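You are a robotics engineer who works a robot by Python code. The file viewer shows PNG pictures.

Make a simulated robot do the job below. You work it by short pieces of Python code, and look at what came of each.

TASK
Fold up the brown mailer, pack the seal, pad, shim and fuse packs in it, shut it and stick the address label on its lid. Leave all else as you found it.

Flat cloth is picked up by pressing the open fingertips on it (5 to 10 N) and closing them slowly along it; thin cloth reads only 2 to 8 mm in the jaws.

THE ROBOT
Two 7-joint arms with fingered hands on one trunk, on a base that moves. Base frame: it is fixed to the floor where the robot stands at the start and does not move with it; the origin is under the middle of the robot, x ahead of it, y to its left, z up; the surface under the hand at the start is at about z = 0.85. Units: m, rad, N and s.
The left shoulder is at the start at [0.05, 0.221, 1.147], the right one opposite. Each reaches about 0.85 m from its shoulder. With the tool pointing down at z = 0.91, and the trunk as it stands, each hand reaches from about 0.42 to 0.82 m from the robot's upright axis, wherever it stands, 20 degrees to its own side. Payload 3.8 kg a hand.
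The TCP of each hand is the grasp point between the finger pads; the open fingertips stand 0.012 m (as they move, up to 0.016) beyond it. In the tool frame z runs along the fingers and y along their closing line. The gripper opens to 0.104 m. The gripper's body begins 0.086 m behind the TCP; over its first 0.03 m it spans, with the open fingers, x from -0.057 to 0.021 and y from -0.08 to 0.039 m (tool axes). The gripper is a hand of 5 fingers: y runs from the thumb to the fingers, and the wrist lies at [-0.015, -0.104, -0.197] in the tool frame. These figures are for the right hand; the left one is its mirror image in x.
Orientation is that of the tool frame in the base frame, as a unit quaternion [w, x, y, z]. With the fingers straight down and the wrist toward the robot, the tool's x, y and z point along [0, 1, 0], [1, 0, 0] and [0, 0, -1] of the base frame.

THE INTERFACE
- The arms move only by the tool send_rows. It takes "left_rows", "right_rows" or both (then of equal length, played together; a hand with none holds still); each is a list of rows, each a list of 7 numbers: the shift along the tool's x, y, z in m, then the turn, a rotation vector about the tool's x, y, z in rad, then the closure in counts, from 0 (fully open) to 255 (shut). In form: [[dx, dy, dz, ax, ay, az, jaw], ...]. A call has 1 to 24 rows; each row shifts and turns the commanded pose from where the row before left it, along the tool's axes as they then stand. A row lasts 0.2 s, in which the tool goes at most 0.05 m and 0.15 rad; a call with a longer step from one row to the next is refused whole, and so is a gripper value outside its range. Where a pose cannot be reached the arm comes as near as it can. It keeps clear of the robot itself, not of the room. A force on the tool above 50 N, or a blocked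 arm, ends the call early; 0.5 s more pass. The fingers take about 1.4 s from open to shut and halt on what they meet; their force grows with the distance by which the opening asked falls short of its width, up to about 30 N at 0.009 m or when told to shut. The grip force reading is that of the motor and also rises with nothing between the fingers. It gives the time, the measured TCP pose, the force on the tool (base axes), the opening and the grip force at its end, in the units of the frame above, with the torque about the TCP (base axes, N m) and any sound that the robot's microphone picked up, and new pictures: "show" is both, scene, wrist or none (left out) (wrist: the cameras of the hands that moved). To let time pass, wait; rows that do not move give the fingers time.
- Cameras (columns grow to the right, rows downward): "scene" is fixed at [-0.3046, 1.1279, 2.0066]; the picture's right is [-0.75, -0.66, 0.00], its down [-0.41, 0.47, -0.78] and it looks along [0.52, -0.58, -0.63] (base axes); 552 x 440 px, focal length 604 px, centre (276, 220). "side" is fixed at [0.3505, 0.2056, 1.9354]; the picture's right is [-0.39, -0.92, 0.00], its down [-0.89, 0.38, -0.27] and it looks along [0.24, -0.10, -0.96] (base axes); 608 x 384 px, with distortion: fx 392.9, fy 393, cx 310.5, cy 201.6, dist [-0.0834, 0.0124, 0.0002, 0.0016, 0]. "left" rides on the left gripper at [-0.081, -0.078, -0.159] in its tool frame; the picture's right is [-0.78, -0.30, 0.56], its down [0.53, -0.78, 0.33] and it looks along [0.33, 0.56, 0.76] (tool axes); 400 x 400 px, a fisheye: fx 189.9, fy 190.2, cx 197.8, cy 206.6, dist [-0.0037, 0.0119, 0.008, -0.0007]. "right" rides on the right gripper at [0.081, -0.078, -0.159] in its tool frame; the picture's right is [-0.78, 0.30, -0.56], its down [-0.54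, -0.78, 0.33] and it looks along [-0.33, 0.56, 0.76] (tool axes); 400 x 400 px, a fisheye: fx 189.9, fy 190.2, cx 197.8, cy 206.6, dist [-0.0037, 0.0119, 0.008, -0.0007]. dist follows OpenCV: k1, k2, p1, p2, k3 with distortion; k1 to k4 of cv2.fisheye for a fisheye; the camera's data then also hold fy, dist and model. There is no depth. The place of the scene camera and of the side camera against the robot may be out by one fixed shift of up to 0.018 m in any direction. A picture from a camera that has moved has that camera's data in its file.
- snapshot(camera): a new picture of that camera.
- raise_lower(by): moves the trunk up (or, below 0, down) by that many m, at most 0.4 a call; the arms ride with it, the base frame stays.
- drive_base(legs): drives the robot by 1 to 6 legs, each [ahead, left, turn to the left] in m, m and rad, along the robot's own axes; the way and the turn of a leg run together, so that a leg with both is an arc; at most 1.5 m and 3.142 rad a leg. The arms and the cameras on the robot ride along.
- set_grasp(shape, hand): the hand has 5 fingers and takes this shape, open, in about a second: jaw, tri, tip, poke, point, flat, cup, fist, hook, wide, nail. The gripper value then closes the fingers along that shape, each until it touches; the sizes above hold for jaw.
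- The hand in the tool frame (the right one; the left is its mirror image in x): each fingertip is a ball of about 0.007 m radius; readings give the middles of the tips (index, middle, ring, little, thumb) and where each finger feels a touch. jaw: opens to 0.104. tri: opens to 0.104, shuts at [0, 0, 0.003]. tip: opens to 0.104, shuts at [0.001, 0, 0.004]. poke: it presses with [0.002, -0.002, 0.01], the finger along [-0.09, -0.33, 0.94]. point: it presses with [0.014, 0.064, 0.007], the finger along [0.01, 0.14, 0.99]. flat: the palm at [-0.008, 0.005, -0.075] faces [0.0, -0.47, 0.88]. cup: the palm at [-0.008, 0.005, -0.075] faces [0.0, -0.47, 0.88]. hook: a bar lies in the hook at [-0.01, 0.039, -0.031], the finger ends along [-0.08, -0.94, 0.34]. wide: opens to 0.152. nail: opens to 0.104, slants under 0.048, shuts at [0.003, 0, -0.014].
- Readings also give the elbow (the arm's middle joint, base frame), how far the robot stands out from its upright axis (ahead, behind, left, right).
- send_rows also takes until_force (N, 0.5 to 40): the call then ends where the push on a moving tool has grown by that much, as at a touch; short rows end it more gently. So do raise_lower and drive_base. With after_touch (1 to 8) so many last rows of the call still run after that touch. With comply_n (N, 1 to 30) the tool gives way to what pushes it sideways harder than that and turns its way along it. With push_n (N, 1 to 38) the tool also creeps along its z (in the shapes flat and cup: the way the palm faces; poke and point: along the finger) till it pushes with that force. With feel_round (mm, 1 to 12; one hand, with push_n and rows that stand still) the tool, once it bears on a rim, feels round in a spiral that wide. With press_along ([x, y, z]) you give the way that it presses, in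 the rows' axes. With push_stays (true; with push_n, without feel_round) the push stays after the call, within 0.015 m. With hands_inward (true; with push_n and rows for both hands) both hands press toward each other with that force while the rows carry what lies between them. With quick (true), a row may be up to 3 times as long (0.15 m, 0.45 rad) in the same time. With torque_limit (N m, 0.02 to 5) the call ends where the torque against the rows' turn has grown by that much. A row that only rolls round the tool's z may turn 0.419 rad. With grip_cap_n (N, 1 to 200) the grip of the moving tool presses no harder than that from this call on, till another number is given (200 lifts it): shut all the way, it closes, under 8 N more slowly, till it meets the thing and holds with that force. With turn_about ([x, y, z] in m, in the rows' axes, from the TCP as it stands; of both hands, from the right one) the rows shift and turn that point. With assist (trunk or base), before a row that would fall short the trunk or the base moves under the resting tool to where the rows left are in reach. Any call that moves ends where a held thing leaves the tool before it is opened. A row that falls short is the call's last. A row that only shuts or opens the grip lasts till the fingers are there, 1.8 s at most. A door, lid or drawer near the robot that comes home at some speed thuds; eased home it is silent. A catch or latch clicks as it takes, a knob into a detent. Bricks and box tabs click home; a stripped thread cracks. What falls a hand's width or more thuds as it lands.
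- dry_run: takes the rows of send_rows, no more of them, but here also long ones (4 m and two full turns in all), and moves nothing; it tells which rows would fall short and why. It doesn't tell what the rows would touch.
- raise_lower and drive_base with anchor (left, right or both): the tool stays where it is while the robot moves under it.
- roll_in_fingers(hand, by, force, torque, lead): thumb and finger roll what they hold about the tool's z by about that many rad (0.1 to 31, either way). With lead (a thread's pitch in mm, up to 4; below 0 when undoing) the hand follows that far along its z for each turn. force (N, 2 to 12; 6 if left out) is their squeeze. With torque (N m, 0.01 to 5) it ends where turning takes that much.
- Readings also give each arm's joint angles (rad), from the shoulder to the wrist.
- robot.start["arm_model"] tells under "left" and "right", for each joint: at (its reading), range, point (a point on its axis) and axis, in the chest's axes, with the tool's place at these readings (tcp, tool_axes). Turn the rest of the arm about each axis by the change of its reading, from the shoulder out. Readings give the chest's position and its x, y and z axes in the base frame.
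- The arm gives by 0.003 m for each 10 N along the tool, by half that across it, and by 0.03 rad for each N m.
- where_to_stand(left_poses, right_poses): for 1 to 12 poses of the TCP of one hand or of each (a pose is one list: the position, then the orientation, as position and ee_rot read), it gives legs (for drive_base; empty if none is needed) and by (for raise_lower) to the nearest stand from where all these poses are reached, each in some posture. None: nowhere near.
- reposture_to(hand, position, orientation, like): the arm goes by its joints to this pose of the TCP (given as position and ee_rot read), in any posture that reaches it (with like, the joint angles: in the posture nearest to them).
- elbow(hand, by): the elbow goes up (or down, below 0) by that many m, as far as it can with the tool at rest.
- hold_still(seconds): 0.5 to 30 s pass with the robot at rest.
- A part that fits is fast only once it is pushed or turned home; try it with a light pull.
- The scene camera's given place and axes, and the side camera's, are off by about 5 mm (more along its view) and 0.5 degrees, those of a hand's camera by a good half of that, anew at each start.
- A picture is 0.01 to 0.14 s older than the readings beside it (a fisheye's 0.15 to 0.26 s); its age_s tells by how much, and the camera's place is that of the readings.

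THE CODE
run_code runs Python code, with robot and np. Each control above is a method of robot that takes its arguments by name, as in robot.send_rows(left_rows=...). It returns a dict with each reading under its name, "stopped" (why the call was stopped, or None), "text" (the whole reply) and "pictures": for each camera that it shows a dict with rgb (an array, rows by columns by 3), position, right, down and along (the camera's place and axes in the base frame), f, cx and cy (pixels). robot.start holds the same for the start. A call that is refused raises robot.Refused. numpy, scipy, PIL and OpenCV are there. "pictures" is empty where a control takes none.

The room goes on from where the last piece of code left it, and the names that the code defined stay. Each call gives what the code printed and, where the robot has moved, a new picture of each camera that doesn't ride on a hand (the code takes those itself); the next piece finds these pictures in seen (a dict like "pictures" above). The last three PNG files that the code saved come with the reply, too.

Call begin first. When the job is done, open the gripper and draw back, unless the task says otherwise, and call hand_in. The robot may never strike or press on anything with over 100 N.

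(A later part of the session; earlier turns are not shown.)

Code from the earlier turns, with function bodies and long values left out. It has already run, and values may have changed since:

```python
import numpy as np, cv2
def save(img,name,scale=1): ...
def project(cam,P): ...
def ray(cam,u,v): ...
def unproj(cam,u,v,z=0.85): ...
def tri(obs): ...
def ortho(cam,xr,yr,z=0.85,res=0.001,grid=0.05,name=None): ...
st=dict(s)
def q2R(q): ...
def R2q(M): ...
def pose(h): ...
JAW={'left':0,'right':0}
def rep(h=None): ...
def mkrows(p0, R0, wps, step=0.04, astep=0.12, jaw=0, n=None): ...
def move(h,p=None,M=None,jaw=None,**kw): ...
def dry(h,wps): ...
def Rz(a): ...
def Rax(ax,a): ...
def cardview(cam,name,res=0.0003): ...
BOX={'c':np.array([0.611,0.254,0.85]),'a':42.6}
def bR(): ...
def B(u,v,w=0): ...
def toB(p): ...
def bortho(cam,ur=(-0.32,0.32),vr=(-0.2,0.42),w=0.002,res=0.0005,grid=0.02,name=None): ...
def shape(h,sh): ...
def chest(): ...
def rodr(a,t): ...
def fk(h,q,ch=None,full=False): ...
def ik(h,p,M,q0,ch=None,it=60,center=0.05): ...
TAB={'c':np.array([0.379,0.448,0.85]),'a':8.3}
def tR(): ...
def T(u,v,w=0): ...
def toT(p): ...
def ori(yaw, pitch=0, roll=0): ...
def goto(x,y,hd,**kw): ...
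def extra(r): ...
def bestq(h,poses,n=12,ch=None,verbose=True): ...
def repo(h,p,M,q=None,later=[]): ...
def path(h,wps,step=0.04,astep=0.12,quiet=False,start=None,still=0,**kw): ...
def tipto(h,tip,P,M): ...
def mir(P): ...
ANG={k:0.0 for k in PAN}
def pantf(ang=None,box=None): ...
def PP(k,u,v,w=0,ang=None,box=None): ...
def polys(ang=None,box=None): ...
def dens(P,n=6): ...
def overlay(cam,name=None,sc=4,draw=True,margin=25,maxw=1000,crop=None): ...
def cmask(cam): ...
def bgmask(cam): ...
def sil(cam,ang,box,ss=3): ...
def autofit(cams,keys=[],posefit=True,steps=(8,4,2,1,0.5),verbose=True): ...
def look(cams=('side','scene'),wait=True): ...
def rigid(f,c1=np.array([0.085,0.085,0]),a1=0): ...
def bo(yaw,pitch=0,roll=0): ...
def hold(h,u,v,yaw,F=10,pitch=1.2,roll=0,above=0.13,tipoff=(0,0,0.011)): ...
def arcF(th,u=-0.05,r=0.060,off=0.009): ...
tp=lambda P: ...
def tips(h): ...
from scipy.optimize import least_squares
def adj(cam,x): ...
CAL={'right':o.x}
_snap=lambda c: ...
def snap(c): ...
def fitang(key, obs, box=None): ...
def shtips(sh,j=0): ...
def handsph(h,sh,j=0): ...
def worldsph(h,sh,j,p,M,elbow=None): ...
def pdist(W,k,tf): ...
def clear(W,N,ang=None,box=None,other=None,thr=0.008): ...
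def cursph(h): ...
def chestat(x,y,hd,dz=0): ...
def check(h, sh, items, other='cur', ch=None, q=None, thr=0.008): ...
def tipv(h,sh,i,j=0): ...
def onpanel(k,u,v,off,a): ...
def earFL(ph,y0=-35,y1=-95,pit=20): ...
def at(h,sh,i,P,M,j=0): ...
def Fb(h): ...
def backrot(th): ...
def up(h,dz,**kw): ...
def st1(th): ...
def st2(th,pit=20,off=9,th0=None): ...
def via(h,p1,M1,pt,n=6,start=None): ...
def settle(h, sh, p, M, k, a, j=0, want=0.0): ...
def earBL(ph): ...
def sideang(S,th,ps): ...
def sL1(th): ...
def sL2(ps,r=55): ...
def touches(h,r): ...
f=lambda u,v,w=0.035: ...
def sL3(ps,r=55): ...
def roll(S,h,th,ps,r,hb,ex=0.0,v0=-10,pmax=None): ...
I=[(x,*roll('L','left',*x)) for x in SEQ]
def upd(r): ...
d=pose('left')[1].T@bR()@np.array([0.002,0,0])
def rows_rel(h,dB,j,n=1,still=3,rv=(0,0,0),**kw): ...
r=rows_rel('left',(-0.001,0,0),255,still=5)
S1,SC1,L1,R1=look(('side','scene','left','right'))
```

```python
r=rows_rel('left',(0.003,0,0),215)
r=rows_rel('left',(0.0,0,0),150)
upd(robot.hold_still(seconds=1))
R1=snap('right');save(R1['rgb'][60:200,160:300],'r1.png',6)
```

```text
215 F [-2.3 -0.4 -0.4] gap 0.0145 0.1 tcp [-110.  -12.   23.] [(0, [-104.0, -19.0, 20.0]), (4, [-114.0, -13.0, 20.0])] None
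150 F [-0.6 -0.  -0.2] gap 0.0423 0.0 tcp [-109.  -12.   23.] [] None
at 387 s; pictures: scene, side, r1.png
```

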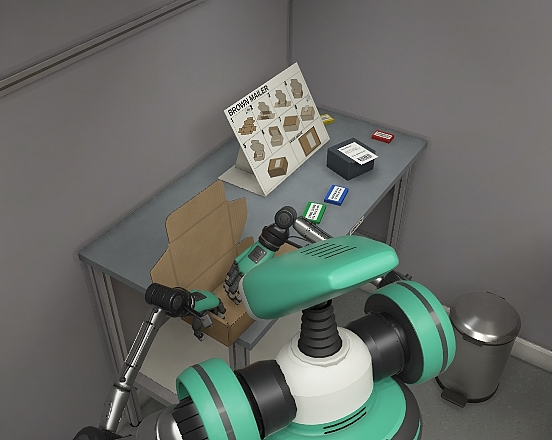

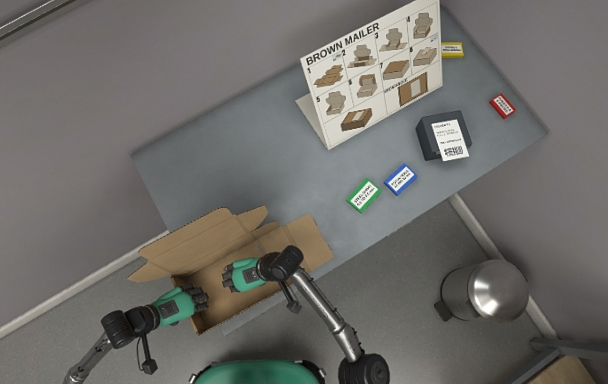

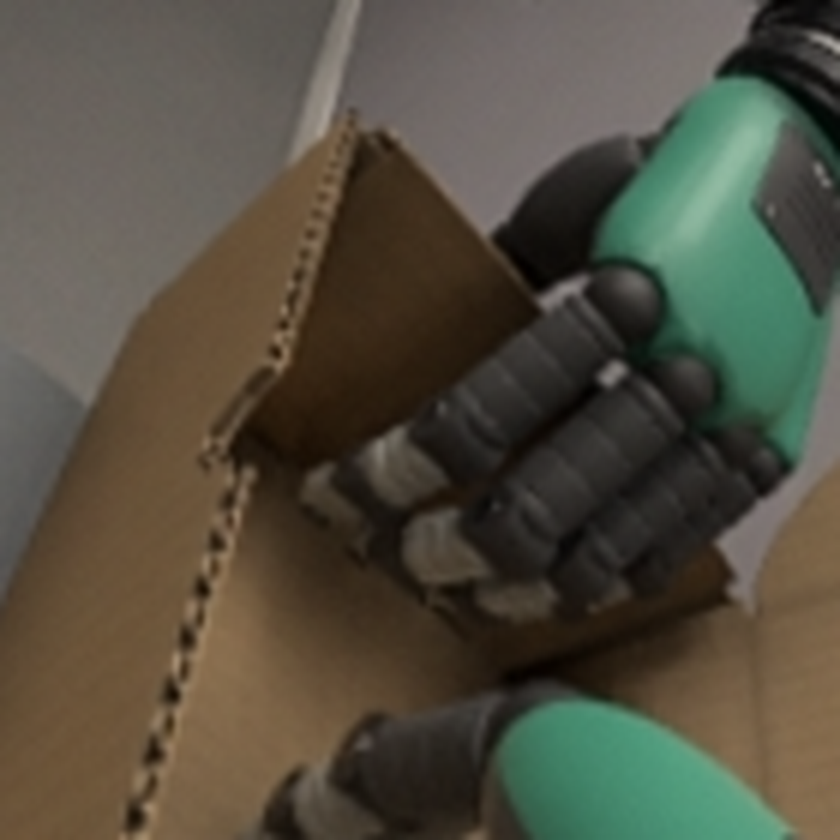

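```python
r=rows_rel('left',(0.0,0,0.10),150,n=6,still=0)
p,Mc=pose('left')
path('left',[(p+bR()@np.array([-0.10,-0.02,0.0]),Mc)],step=0.02,quiet=True)
ANG['front']=86;ANG['back']=85;ANG['eFL']=90;ANG['eBL']=90
S1,SC1,L1,R1=look(('side','scene','left','right'));save(R1['rgb'][60:200,160:300],'r1.png',6)
autofit([S1,SC1],['back','lid']);overlay(L1,'b.png');overlay(S1,'c.png')
```

```text
150 F [ 0.1 -1.  -0.4] gap 0.042 0.2 tcp [-111.  -11.  123.] [] None
fit 7784->7557 {'c': array([0.4969, 0.3807, 0.85  ]), 'a': np.float64(5.700000000000001)} T [0.0837 0.1069] {'front': 86, 'back': 84, 'eFL': 90, 'eBL': 90, 'lid': 1, 'sL': 90, 'tL': 90, 'iL': 90}
at 391 s; pictures: scene, side, r1.png, b.png, c.png
```

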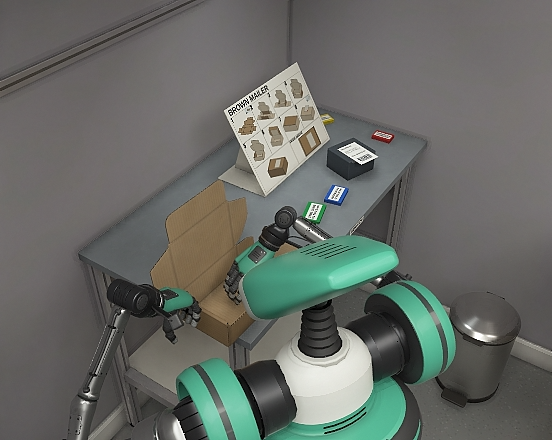

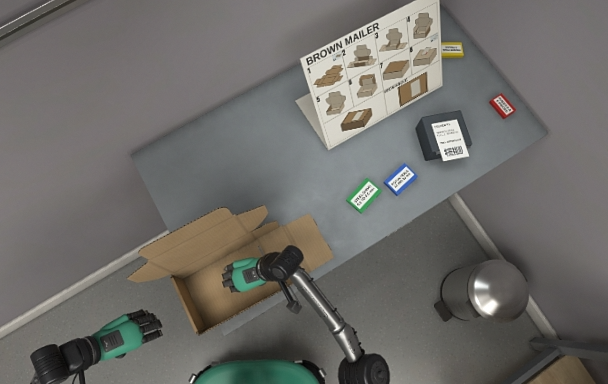

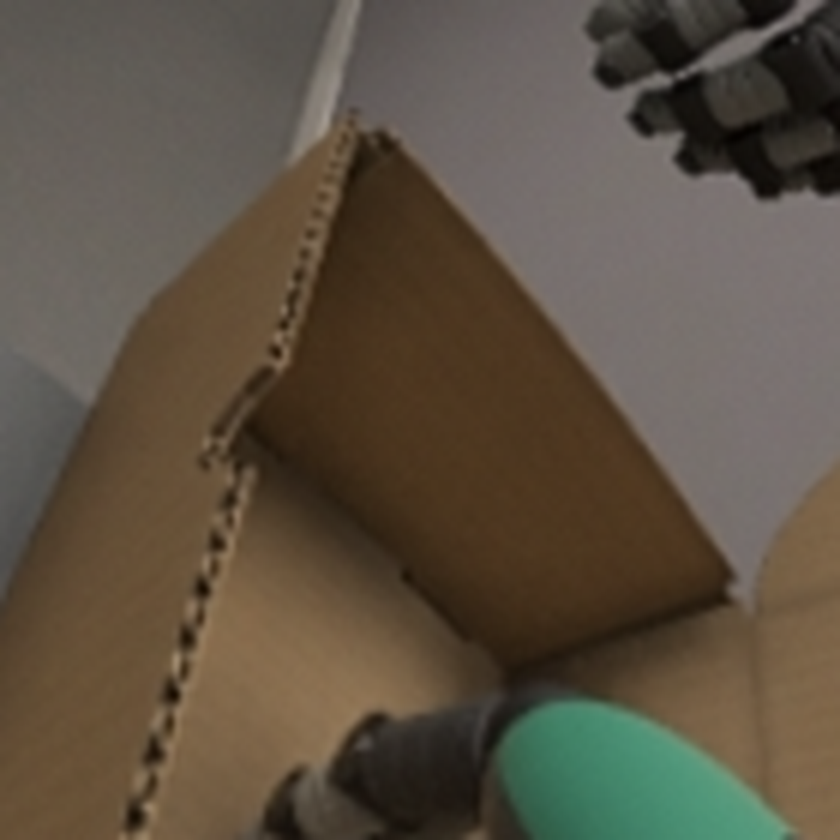

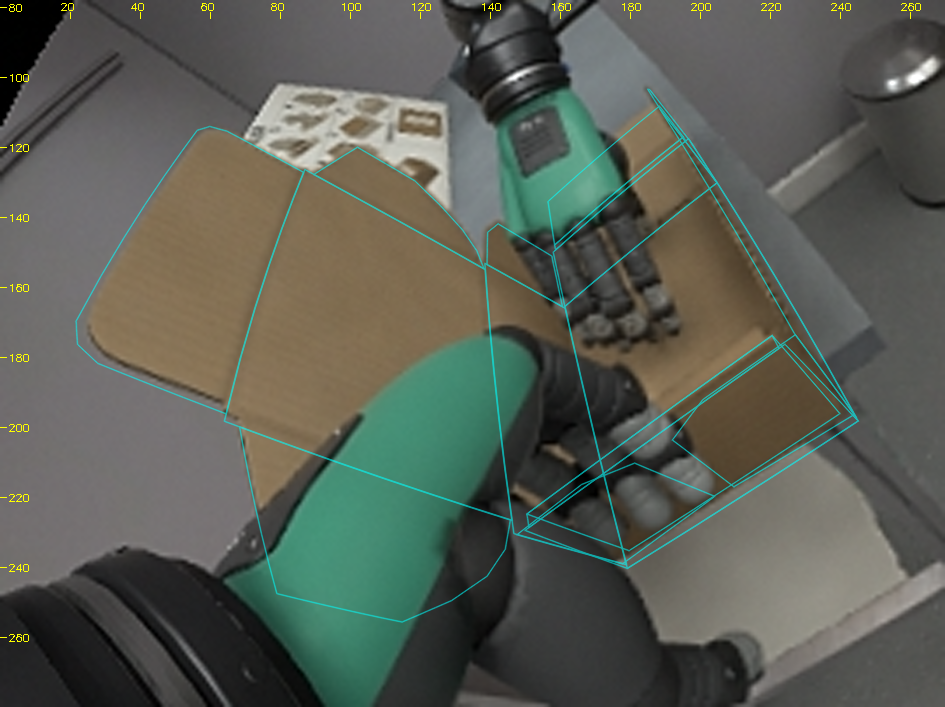

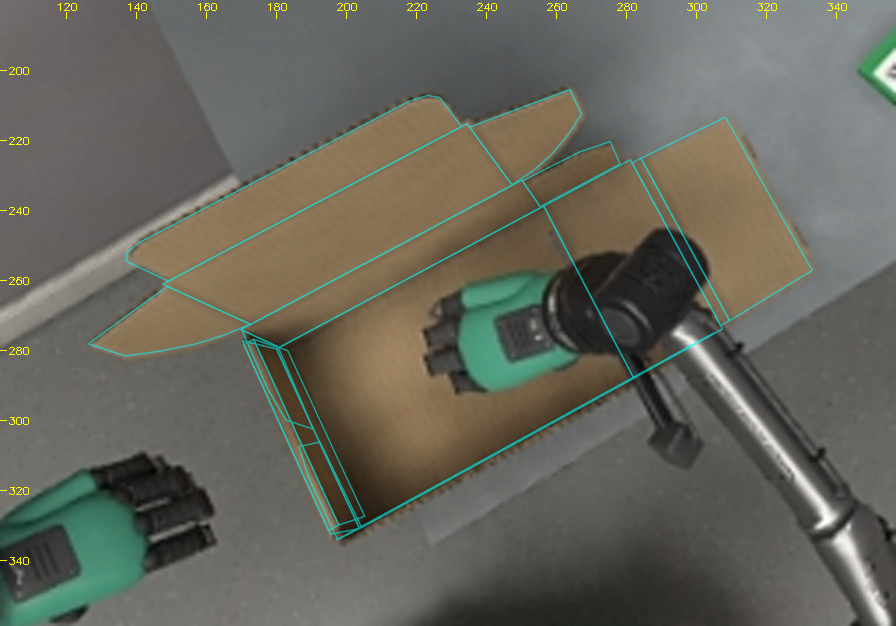

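```python
up('right',0.13)
p,Mc=pose('right')
path('right',[(p+bR()@np.array([0.16,-0.08,0.03]),bo(50,0),0)],step=0.03,quiet=True)
shiftU=0.003
BOX['c']=B(shiftU,0,0)
Mg=bo(0,0);Pg=B(-0.035,-0.079,0.052)
c0=toT(BOX['c']);a0=BOX['a']-8.3;g=toB(Pg);Mc=Mg
c1=np.array([0.14,0.125,0]);a1=-58
def rigid(f,lift=0.002):
    c=c0+(c1-c0)*f;a=a0+(a1-a0)*f
    return T(*(c+Rz(a)@g+[0,0,lift])),Rz(a-a0)@Mc
p,Ml_=pose('left')
w=[(B(-0.2,-0.07,0.14),bo(-50,0),120),(Pg+[0,0,0.07],Mg,120),(Pg,Mg,120)]
check('left','jaw',[(i,*x,{}) for i,x in enumerate(w)],thr=0.015)
print(dry('left',w+[rigid(0.5),rigid(1)]))
```

```text
0 ik FAIL 0.082 []
1 ik 0.31 []
2 ik 0.38 []
left hand would fall short: row 1, 2 (row 1: joint 4 at its end (1 is at the shoulder); short by 0.025 m and 0.384 rad; another posture of the arm reaches the last pose; with assist the robot looks for a place from which the rows are in reach)
left fingertips at the last pose, as now bent (base frame): [[0.51, 0.385, 0.901], [0.523, 0.396, 0.901], [0.535, 0.406, 0.905], [0.548, 0.414, 0.917], [0.477, 0.433, 0.902]]
at 394 s; pictures: scene, side
```

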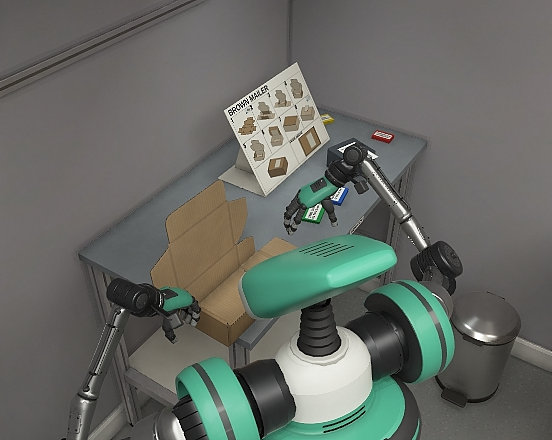

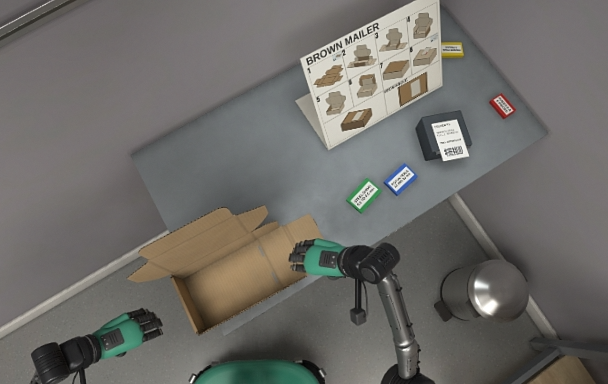

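```python
w=[(B(-0.08,-0.03,0.135),bo(-70,0),120),(B(-0.03,-0.05,0.13),bo(-30,0),120),(Pg+[0,0,0.06],Mg,120),(Pg,Mg,120)]
check('left','jaw',[(i,*x,{}) for i,x in enumerate(w)],thr=0.015)
txt=dry('left',w+[rigid(0.5),rigid(1)]);print(txt)
if txt.startswith('every'):
    path('left',w[:3],step=0.025,quiet=True)
    r=path('left',w[3:],step=0.015,until_force=3,quiet=True);print(r['stopped'])
    r=rows_rel('left',(0,0,0),255,still=2,grip_cap_n=18)
    S1,SC1,L1=look(('side','scene','left'));overlay(L1,'b.png')
```

```text
0 ik 0.32 []
1 ik 0.39 []
2 ik 0.33 []
3 ik 0.38 []
every row is in reach
left fingertips at the last pose, as now bent (base frame): [[0.51, 0.385, 0.901], [0.523, 0.396, 0.901], [0.535, 0.406, 0.905], [0.548, 0.415, 0.917], [0.477, 0.433, 0.902]]
None
255 F [ 0.  -0.1  0.3] gap 0.0001 18.1 tcp [-36. -79.  56.] [(0, [-24.0, -82.0, 52.0]), (1, [-47.0, -82.0, 52.0]), (2, [-63.0, -83.0, 55.0]), (4, [-33.0, -85.0, 53.0])] None
at 405 s; pictures: scene, side, b.png
```

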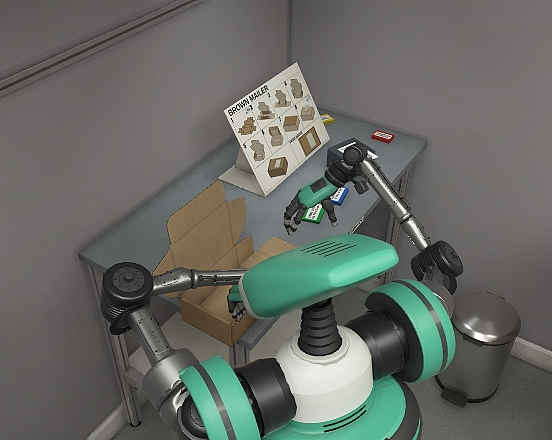

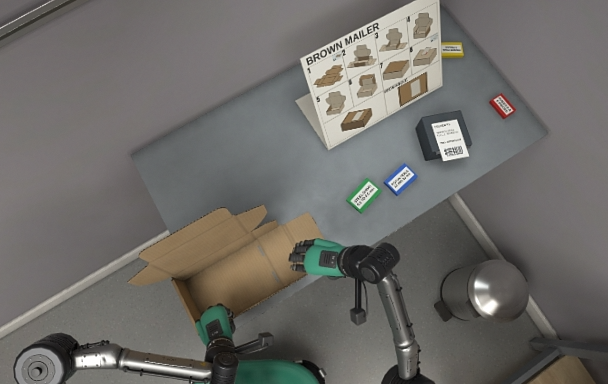

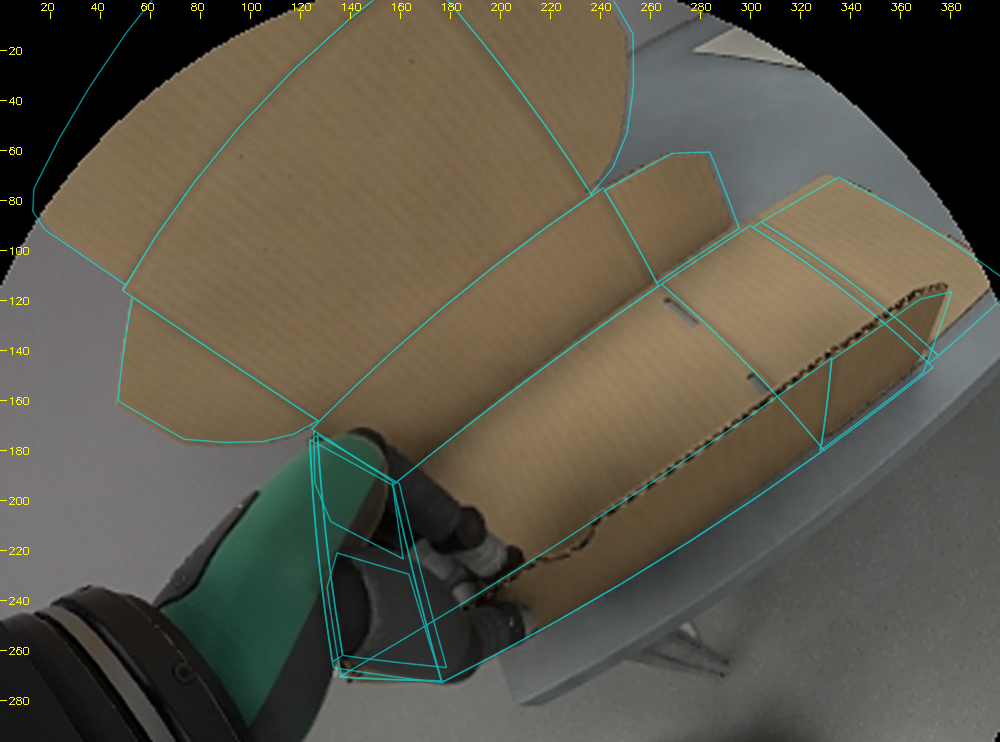

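```python
print(dry('right',[(T(0.36,-0.2,0.2),ori(-10))]))
path('right',[(T(0.36,-0.2,0.2),ori(-10))],step=0.03,quiet=True)
p,Mc=pose('left');g=toB(p)
path('left',[rigid(f) for f in np.linspace(0.1,1,10)],step=0.008,astep=0.04)
BOX['c']=T(*c1);BOX['a']=8.3+a1
rows_rel('left',(0,0,-0.002),255,still=1)
rows_rel('left',(0,0,0),130,still=1,grip_cap_n=200)
rows_rel('left',(0,0,0.08),130,n=4,still=0)
S1,SC1,L1,R1=look(('side','scene','left','right'));autofit([S1,SC1],['back']);overlay(L1,'b.png');overlay(S1,'c.png')
```

```text
every row is in reach
right fingertips at the last pose, as now bent (base frame): [[0.294, 0.058, 1.049], [0.291, 0.041, 1.048], [0.288, 0.025, 1.052], [0.284, 0.01, 1.071], [0.176, 0.072, 1.049]]
  > left_touch: [[-0.0027, 0.0014, 0.0056], [0.0093, -0.0029, 0.0033], [0.0262, -0.0071, 0.0006], -, [0.0019, -0.0047, 0.0022]]
  > left joints allow a turn about the tool's z of: [3.84, -2.094]
  > left_touch: [[-0.0039, 0.0008, 0.0045], [0.0099, -0.0025, 0.0033], [0.026, -0.0047, 0.0001], -, [0.0026, -0.0046, 0.0014]]
  > left joints allow a turn about the tool's z of: [3.491, -2.793]
left p [0.499  0.4104 0.9079] z [ 0. -0. -1.] y [ 0.64 -0.77  0.  ] F [0.8, 0.0, -0.5] gap 0.0001 gf 18.0
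255 F [-2.1 -0.3  0.7] gap 0.0001 18.1 tcp [-36. -79.  56.] [(0, [-29.0, -79.0, 50.0]), (1, [-46.0, -82.0, 52.0]), (2, [-62.0, -84.0, 56.0]), (4, [-38.0, -83.0, 52.0])] None
130 F [-0.   0.3  0.4] gap 0.0505 0.1 tcp [-36. -79.  55.] [] None
130 F [-0.3  0.4 -0.5] gap 0.0505 0.1 tcp [-38. -78. 136.] [] None
fit 9829->7045 {'c': array([0.5244, 0.3365, 0.85  ]), 'a': np.float64(-42.900000000000006)} T [0.1313 0.1278] {'front': 86, 'back': 84, 'eFL': 90, 'eBL': 90, 'lid': 1, 'sL': 90, 'tL': 90, 'iL': 90}
at 420 s; pictures: scene, side, b.png, c.png
```

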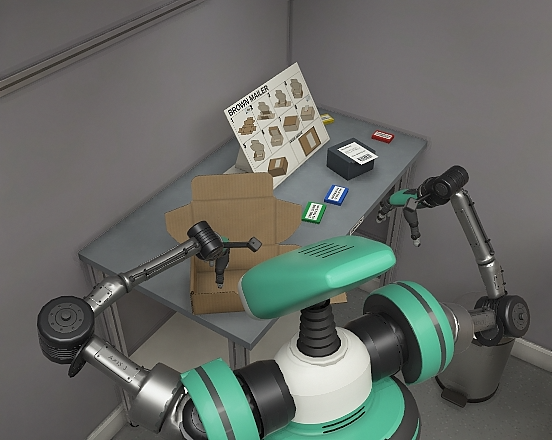

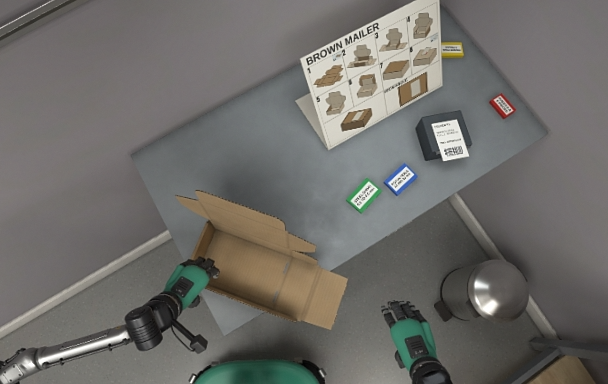

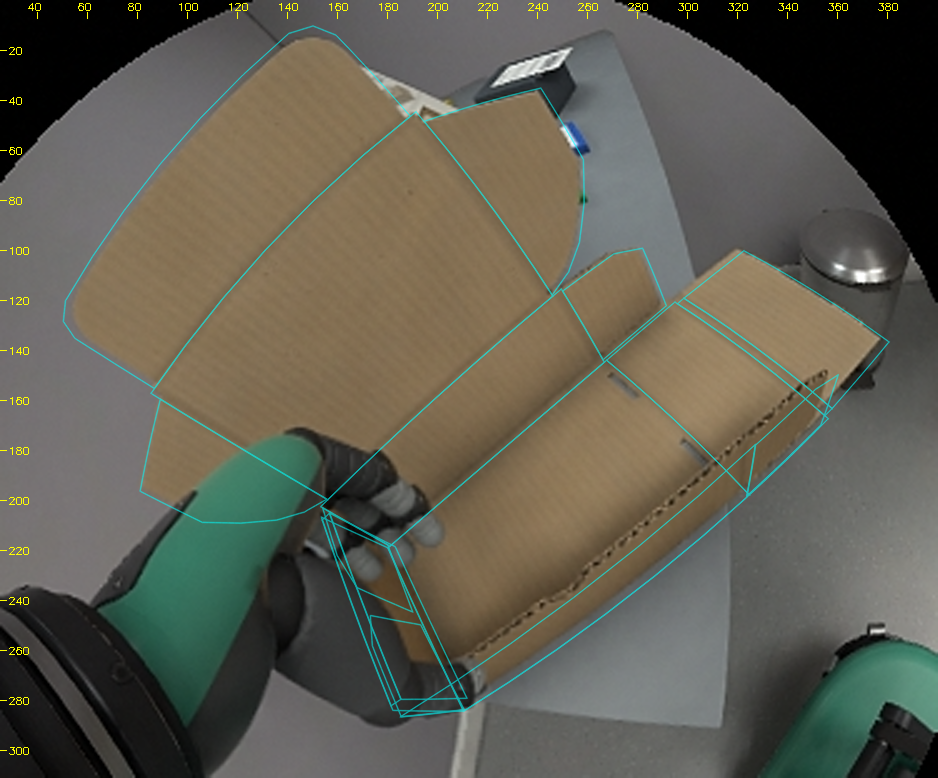

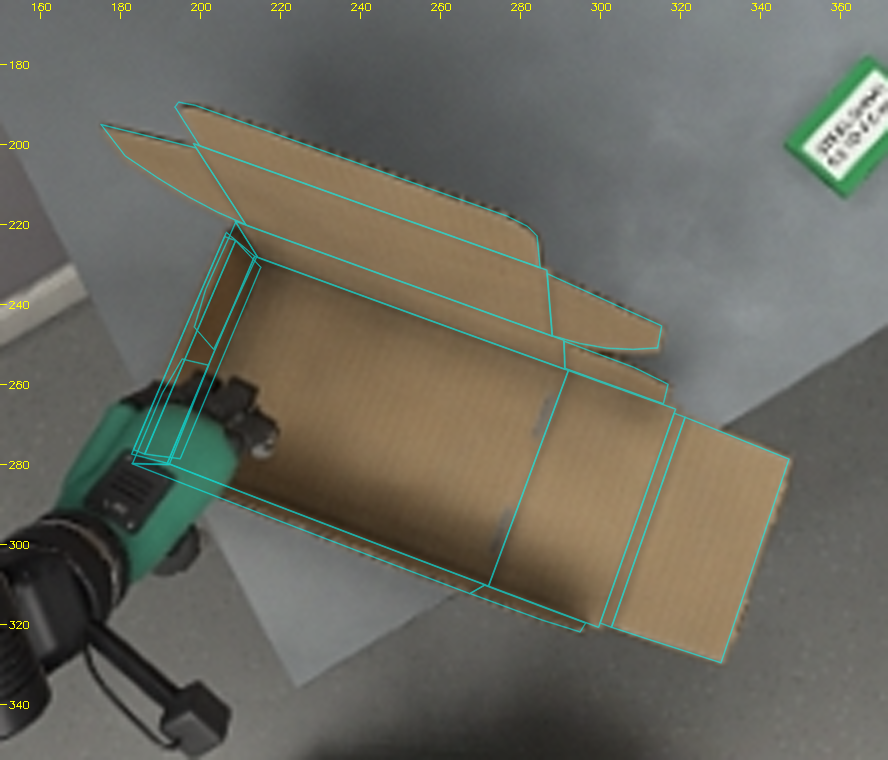

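```python
ANG['front']=89
def earFR(ph,y0=35,y1=98,pit=20):
    M=bo(y0+(y1-y0)*max(ph,0)/120,pit);w=at('right','flat',1,onpanel('eFR',116+48,-77-30,8,{'eFR':ph}),M)
    return w
def earBR(ph):
    f=max(ph,0)/125;M=bo(98-22*f,20)
    i0=at('right','flat',0,onpanel('eBR',116+50+16*np.clip((ph-45)/45,0,1),77+30,9,{'eBR':ph}),M)
    return settle('right','flat',*i0,'eBR',{'eBR':ph}) if ph>=0 else i0
def sR1(th,v=-25): return at('right','flat',1,onpanel('sR',118.5+66,v*(1-np.clip(th/60,0,1)),9,{'sR':th}),bo(80,45-15*max(th,0)/90))
for hy,hu,j in [(-82,-0.035,100),(-65,-0.035,100),(-50,-0.035,100)]:
    Mh=bo(hy,1.5,5);ph=B(hu,-0.005,0.012);holdS=worldsph('left','jaw',j,ph,Mh)
    print(hy,clear(*holdS,dict(ANG,**sideang('R',89,100)),thr=0.025))
    for (bu,bv,hd) in [(0.157,-0.522,23),(0.24,-0.46,28)]:
        p=B(bu,bv);ch=chestat(p[0],p[1],BOX['a']+hd);bestq('left',[(ph+[0,0,0.12],Mh),(ph,Mh)],ch=ch,n=6)
for (bu,bv,hd) in [(0.157,-0.522,23),(0.24,-0.46,28)]:
    p=B(bu,bv);ch=chestat(p[0],p[1],BOX['a']+hd);print(toT(p))
    bestq('right',[earFR(t) for t in (-15,30,60,90,120)],ch=ch,n=6)
    bestq('right',[earBR(t) for t in (-18,30,60,90,120)],ch=ch,n=6)
    bestq('right',[sR1(t) for t in (-14,30,60,90)],ch=ch,n=6)
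```

```text
-82 ['floor-tip4 -1', 'eFL-th 7', 'eBL-th 23', 'sL-th 9', 'tL-th 8', 'iR-f1 18', 'iL-th 1', 'TABLE-tip4 1']
bestq (np.float64(-0.5446924210789201), np.float64(4.890961510777637e-16), array([ 1.6341,  0.3548, -1.1073,  1.2778,  1.8169, -1.4624, -0.9485]), array([0.4658, 0.7352, 1.0708]))
bestq (np.float64(-0.485405815579508), np.float64(5.798223539803027e-16), array([ 1.6136,  0.5156, -1.0994,  1.4062,  1.9089, -1.5217, -1.0386]), array([0.435 , 0.7162, 1.0677]))
-65 ['floor-tip4 -1', 'back-tip3 24', 'eFL-th 14', 'sL-th 16', 'tL-th 13', 'iR-f1 22', 'iL-th 8', 'TABLE-tip4 1']
bestq (np.float64(-0.676802671207287), np.float64(3.8845018268209666e-16), array([ 1.6063,  0.4372, -1.1054,  1.4607,  1.6633, -1.3303, -0.5928]), array([0.4662, 0.7596, 1.0642]))
bestq (np.float64(-0.6210481999343311), np.float64(5.495022610012849e-16), array([ 1.5682,  0.5965, -1.0652,  1.5766,  1.7638, -1.3861, -0.7087]), array([0.429 , 0.7402, 1.0588]))
-50 ['floor-tip4 -1', 'front-th 14', 'back-f3 20', 'eFL-th 24', 'lid-f3 24', 'tL-th 22', 'iL-th 18', 'TABLE-tip4 1']
bestq (np.float64(-0.7538131317656089), np.float64(5.329975721361542e-16), array([ 1.616 ,  0.4896, -1.1409,  1.5914,  1.5066, -1.2533, -0.2524]), array([0.4661, 0.7744, 1.0668]))
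bestq (np.float64(-0.7146032277613936), np.float64(3.4188925270132446e-16), array([ 1.5646,  0.6556, -1.0801,  1.7083,  1.616 , -1.2925, -0.3906]), array([0.4244, 0.7567, 1.0593]))
[-0.1771 -0.3217  0.    ]
bestq (np.float64(-0.020000000000000018), np.float64(0.5475758735749952), array([ 0.7622,  2.5456, -1.6191,  2.4933, -0.9335, -0.5439,  2.1775]), array([-0.156 ,  0.2098,  1.2866]))
bestq (np.float64(-0.4491406675031251), np.float64(3.401407821413462e-16), array([ 0.8946,  0.8801, -0.43  ,  1.1372,  1.9208, -1.4784, -1.394 ]), array([0.0842, 0.0909, 0.9635]))
bestq (np.float64(-0.41489197387965593), np.float64(4.774522859324033e-16), array([-0.1813,  0.3989,  0.3935,  1.7689,  1.9318, -1.2705, -1.5641]), array([-0.0895,  0.254 ,  0.841 ]))
[-0.0768 -0.3475  0.    ]
bestq (np.float64(-0.020000000000000018), np.float64(0.6117807910731388), array([ 0.0805,  1.8865, -1.1076,  2.4933, -0.6568, -1.4736,  1.659 ]), array([-0.0228, -0.0396,  1.1602]))
bestq (np.float64(-0.1868687179720352), np.float64(3.525004336081912e-16), array([ 0.4931,  0.7558, -0.0145,  1.5961,  1.6708, -1.4383, -1.1133]), array([0.0656, 0.0254, 0.9014]))
bestq (np.float64(-0.13018176382875657), np.float64(4.733308676171842e-16), array([-0.3678,  0.1418,  0.3847,  2.0445,  1.7481, -1.1814, -1.5401]), array([-0.1096,  0.2257,  0.8398]))
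at 420 s; pictures: none, as the robot has not moved
```

```python
def earFR(ph,y0=72,y1=98,pit=20):
    f=max(ph,0)/122;M=bo(y0+(y1-y0)*f,pit)
    i0=at('right','flat',2,onpanel('eFR',116+54+14*np.clip((ph-40)/50,0,1),-77-32,8.5,{'eFR':ph}),M)
    return settle('right','flat',*i0,'eFR',{'eFR':ph}) if ph>=0 else i0
Mh=bo(-65,1.5,5);ph=B(-0.035,-0.005,0.012);holdS=worldsph('left','jaw',100,ph,Mh)
I=[(t,*earFR(t),0,{'eFR':max(t,0)}) for t in (-18,0,20,40,60,80,100,122)]
q=bestq('right',[i[1:3] for i in I],n=8);check('right','flat',I,holdS,q=q,thr=0.012)
for t in (0,30,60,90,122):
    p,M=earFR(t);print(t,[toB(p+M@tipv('right','flat',i))[:2].round(3).tolist() for i in range(4)])
print(st['left_joint angles'],st['right_joint angles'])
w=[(ph+[0,0,0.125],Mh,100),(ph+[0,0,0.015],Mh,100)]
check('left','jaw',[(0,*w[0],{}),(0,ph+[0,0,0.06],Mh,100,{})],thr=0.02);print(dry('left',w))
```

```text
bestq (np.float64(-0.020000000000000018), np.float64(0.10166587353042439), array([ 0.5128,  2.1387, -1.1234,  2.4933,  1.0078,  0.2607,  0.1427]), array([-0.0931,  0.1102,  1.2288]))
-18 ik FAIL 0.102 ['eFR-tip3 4']
0 ik FAIL 0.055 ['eFR-tip2 0']
20 ik 0.07 ['eFR-tip2 0']
40 ik 0.18 ['eFR-tip2 0']
60 ik 0.30 ['eFR-tip1 0']
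80 ik 0.41 ['eFR-tip1 0']
100 ik 0.51 ['eFR-tip1 0']
122 ik 0.58 ['eFR-tip1 0']
0 [[0.159, -0.127], [0.153, -0.104], [0.17, -0.086], [0.2, -0.072]]
30 [[0.161, -0.1], [0.152, -0.078], [0.167, -0.058], [0.196, -0.041]]
60 [[0.151, -0.073], [0.141, -0.051], [0.153, -0.03], [0.18, -0.01]]
90 [[0.137, -0.052], [0.124, -0.032], [0.134, -0.01], [0.158, 0.014]]
122 [[0.111, -0.048], [0.096, -0.029], [0.103, -0.006], [0.124, 0.02]]
[2.147, 0.672, -1.702, 2.014, 1.374, -1.11, 0.922] [0.084, 1.1, 0.976, 2.201, 1.485, -1.866, 0.124]
0 ik 0.80 []
0 ik 0.84 []
every row is in reach
left fingertips at the last pose, as now bent (base frame): [[0.527, 0.336, 0.872], [0.543, 0.331, 0.874], [0.559, 0.325, 0.879], [0.571, 0.321, 0.892], [0.553, 0.397, 0.872]]
at 420 s; pictures: scene, side
```

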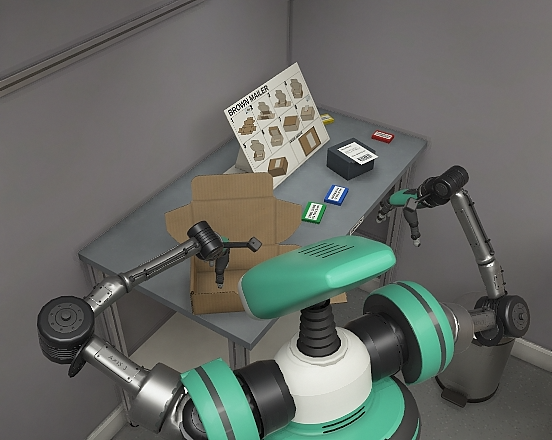

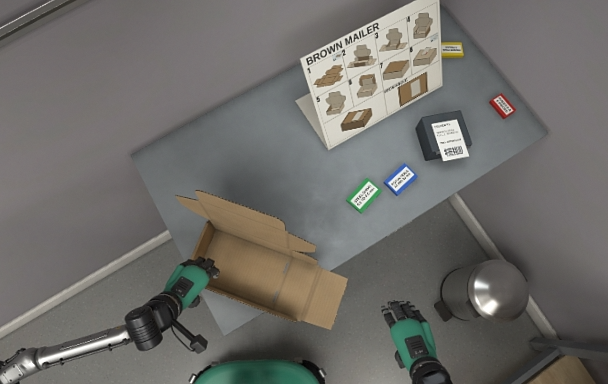

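```python
upd(robot.raise_lower(by=0.07))
def press(h,P,M,j,F=24,n=7):
    r=move(h,np.array(P)-[0,0,0.008],M,step=0.003,until_force=3,quiet=True)
    r=upd(robot.send_rows(**{h+'_rows':[[0,0,0,0,0,0,j]]*n},push_n=F,push_stays=True,press_along=list(map(float,M.T@[0,0,-1]))));print(Fb(h),touches(h,r),st[h+'_moment'],r['stopped'])
print(dry('left',w))
path('left',w[:1],step=0.025,quiet=True)
r=path('left',w[1:],step=0.02,until_force=4,quiet=True);print(r['stopped'])
press('left',ph,Mh,100)
def earFR(ph,y0=80,y1=98,pit=20):
    f=max(ph,0)/122;M=bo(y0+(y1-y0)*f,pit)
    i0=at('right','flat',2,onpanel('eFR',116+52+16*np.clip((ph-40)/50,0,1),-77-32,8.5,{'eFR':ph}),M)
    return settle('right','flat',*i0,'eFR',{'eFR':ph}) if ph>=0 else i0
shape('right','flat')
S1,SC1,L1=look(('side','scene','left'));autofit([S1,SC1],['back']);overlay(L1,'b.png')
I=[(t,*earFR(t),0,{'eFR':max(t,0)}) for t in (-22,0,20,40,60,80,100,122)]
q=bestq('right',[i[1:3] for i in I],n=8);check('right','flat',I,q=q,thr=0.012)
```

```text
every row is in reach
left fingertips at the last pose, as now bent (base frame): [[0.529, 0.336, 0.876], [0.545, 0.331, 0.878], [0.561, 0.325, 0.883], [0.573, 0.32, 0.896], [0.555, 0.397, 0.876]]
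None
[-0.2 -1.9 19.2] [(0, [8.0, 5.0, 2.0]), (4, [-74.0, -25.0, 2.0])] [0.53, -0.04, 0.01] None
fit 7316->7134 {'c': array([0.5219, 0.338 , 0.85  ]), 'a': np.float64(-42.7)} T [0.1295 0.1255] {'front': 89, 'back': 83, 'eFL': 90, 'eBL': 90, 'lid': 1, 'sL': 90, 'tL': 90, 'iL': 90}
bestq (np.float64(-0.21803130034647777), np.float64(7.842911808589689e-16), array([ 1.4632,  1.7701, -2.1081,  2.2952,  2.5088, -0.2776, -1.6413]), array([-0.1345,  0.0936,  1.1651]))
-22 ik 0.22 ['eFR-tip3 1']
0 ik 0.24 ['eFR-tip3 0']
20 ik 0.24 ['eFR-tip2 0']
40 ik 0.21 ['eFR-tip2 0']
60 ik 0.25 ['eFR-tip2 0']
80 ik 0.37 ['eFR-tip1 0']
100 ik 0.57 ['eFR-tip1 0']
122 ik 0.80 ['eFR-tip1 0']
at 433 s; pictures: scene, side, b.png
```

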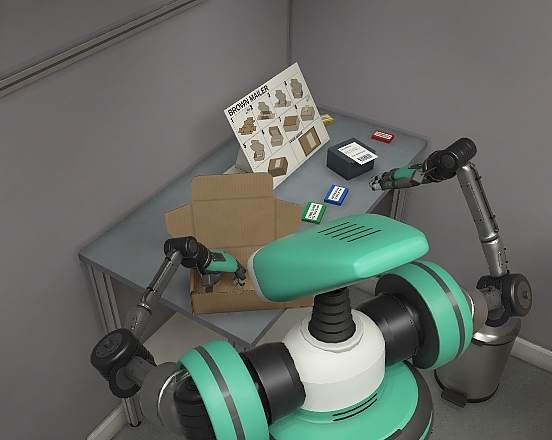

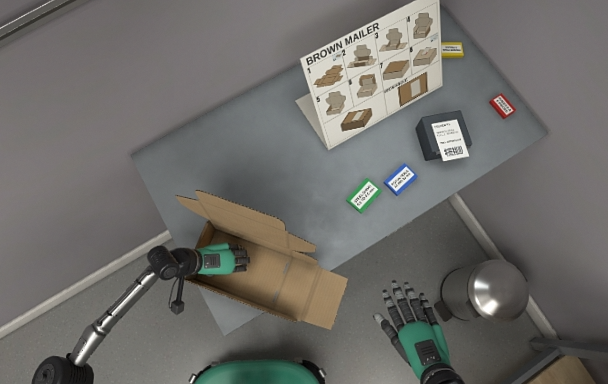

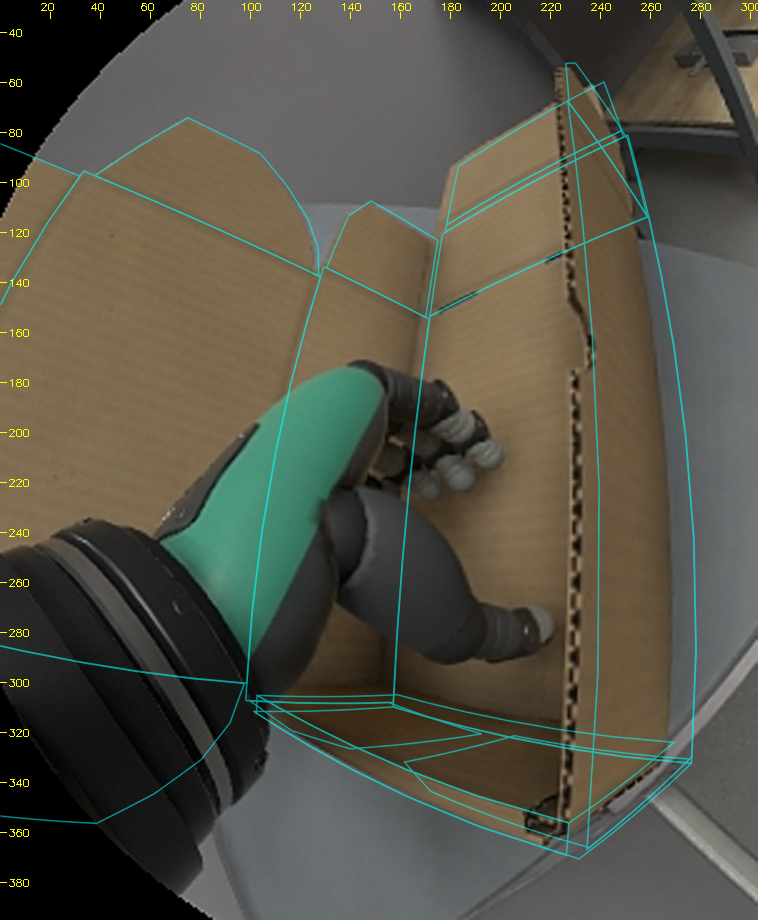

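```python
def ptfit(obs,keys=[],apply=True):
    # obs: (cam,panel,(u,v,w),(px,py))
    def un(x):
        box={'c':BOX['c']+np.array([x[0],x[1],0]),'a':BOX['a']+x[2]};ang=dict(ANG)
        for i,k in enumerate(keys): ang[k]+=x[3+i]
        return ang,box
    def f(x):
        ang,box=un(x);return np.concatenate([project(c,PP(k,*p,ang=ang,box=box))[0]-px for c,k,p,px in obs]+[x[2:]*0.05])
    o=least_squares(f,np.zeros(3+len(keys)),x_scale=[0.001,0.001]+[1]*(1+len(keys)));ang,box=un(o.x)
    print('shift',(bR().T@np.r_[o.x[:2],0]*1000).round(1),o.x[2:].round(1),'res',o.fun[:2*len(obs)].round(1))
    if apply: BOX.update(box);ANG.update(ang)
ob=[((112,57,1),(440,310)),((112,26,1),(476,294)),((112,-26,1),(545,262)),((-108,76,1),(381,683)),((-117,-78.5,0),(668,760))]
ptfit([(L1,'floor',p,(X/2.5,27+Y/2.5)) for p,(X,Y) in ob])
overlay(L1,'b.png');print(BOX)
I=[(t,*earFR(t),0,{'eFR':max(t,0)}) for t in (-25,0,20,40,60,80,100,122)]
a0=earFR(-25);pre=[(a0[0]+bR()@np.array([0.17,0.12,0.14]),bo(80,10)),(a0[0]+bR()@np.array([0.04,0.0,0.09]),bo(85,10))]
check('right','flat',[('p',*w,0,{}) for w in pre]+I,thr=0.012)
print(dry('right',pre+[i[1:3] for i in I]))
```

```text
shift [0.9 9.2 0. ] [-0.6] res [ 0.1  1.8  0.4  1.1  2.   0.7  0.2 -0.6 -0.4 -1.4]
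{'c': array([0.5281, 0.3311, 0.85  ]), 'a': np.float64(-43.25879127048109)}
p ik 0.43 []
p ik 0.08 []
-25 ik 0.22 ['eFR-tip3 3']
0 ik 0.25 ['eFR-tip3 0']
20 ik 0.39 ['eFR-tip2 0']
40 ik 0.48 ['eFR-tip2 0']
60 ik 0.59 ['eFR-tip2 0']
80 ik 0.69 ['eFR-tip1 0']
100 ik 0.76 ['eFR-tip1 0']
122 ik 0.74 ['eFR-tip1 0']
every row is in reach
right fingertips at the last pose, as now bent (base frame): [[0.418, 0.282, 0.877], [0.443, 0.28, 0.88], [0.456, 0.26, 0.882], [0.458, 0.226, 0.879], [0.368, 0.264, 0.889]]
at 433 s; pictures: scene, side, b.png
```

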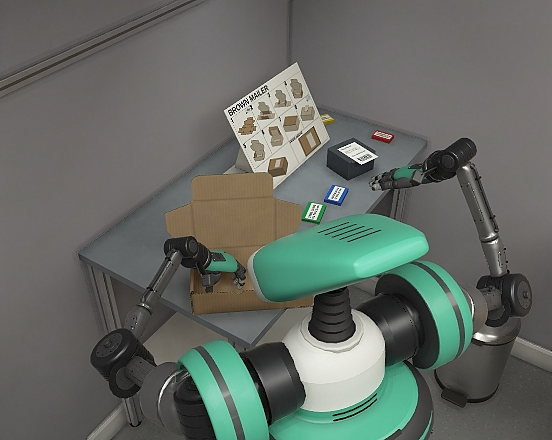

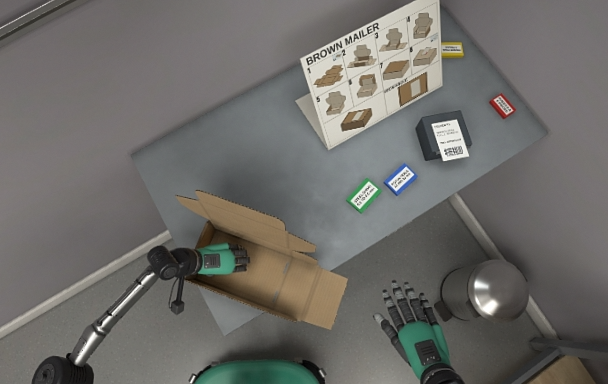

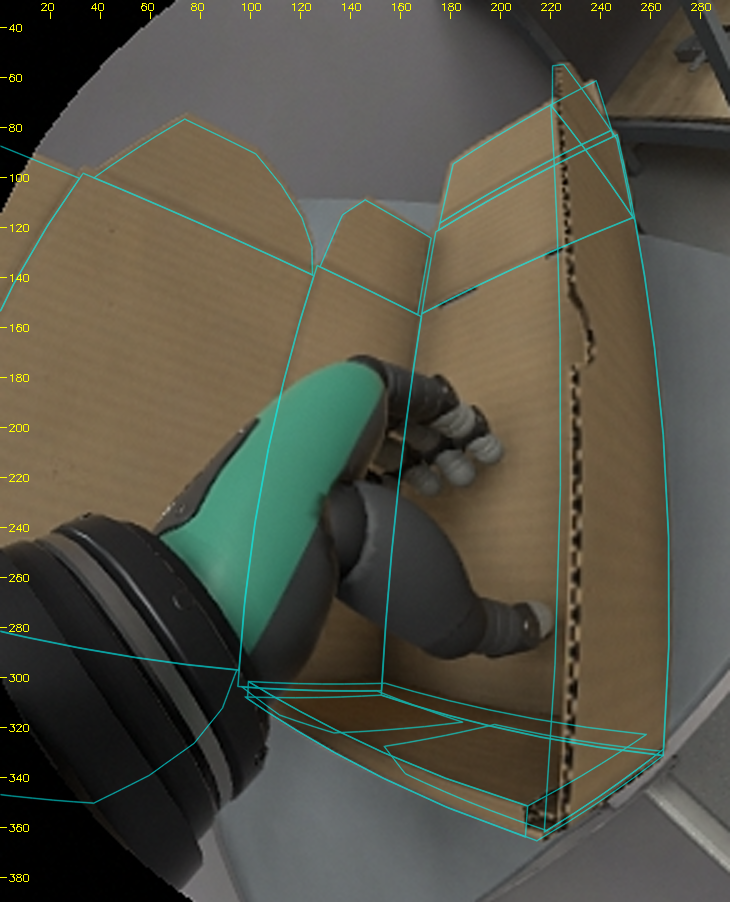

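```python
BOX['c']=B(0,-0.0015,0);ANG['front']=86
FIX=np.array([0.0035,-0.0045,0])
def snap(c):
    p=_snap(c)
    if c in CAL: return adj(p,CAL[c])
    if c in('side','scene'): p=dict(p);p['position']=p['position']+FIX
    return p
TAB['c']=TAB['c']+FIX
path('right',pre,step=0.025,quiet=True)
r=path('right',[earFR(-25)],step=0.015,until_force=3,quiet=True);print(r['stopped'])
for phs in [(0,15,30,45,60),(75,90,105,122)]:
    r=path('right',[earFR(t) for t in phs],step=0.012,astep=0.08,quiet=True,still=4)
    print(phs[-1],Fb('right'),touches('right',r),r['stopped'])
S2=snap('side')
rows_rel('right',(0.07,0,0.0),0,n=5,still=0)
rows_rel('right',(0.04,0.02,0.02),0,n=3,still=0)
S1,SC1,L1,R1=look(('side','scene','left','right'))
cr=(250,240,340,330)
ANG['eFR']=120;a=overlay(S2,sc=6,crop=cr);ANG['eFR']=85;c=overlay(S1,sc=6,crop=cr)
save(np.hstack([a,c]),'a.png');overlay(L1,'b.png',crop=(110,40,290,220))
```

```text
None
60 [ 0.6 -0.9 -0.1] [(2, [144.0, -26.0, 35.0])] None
122 [0.9 0.6 0.2] [(1, [88.0, -36.0, 38.0])] None
0 F [ 0.7  0.6 -0.2] gap 0.0 0.1 tcp [258. -30. -17.] [] None
0 F [ 0.   0.1 -0.3] gap 0.0 0.1 tcp [297. -10.   4.] [] None
at 452 s; pictures: scene, side, a.png, b.png
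```

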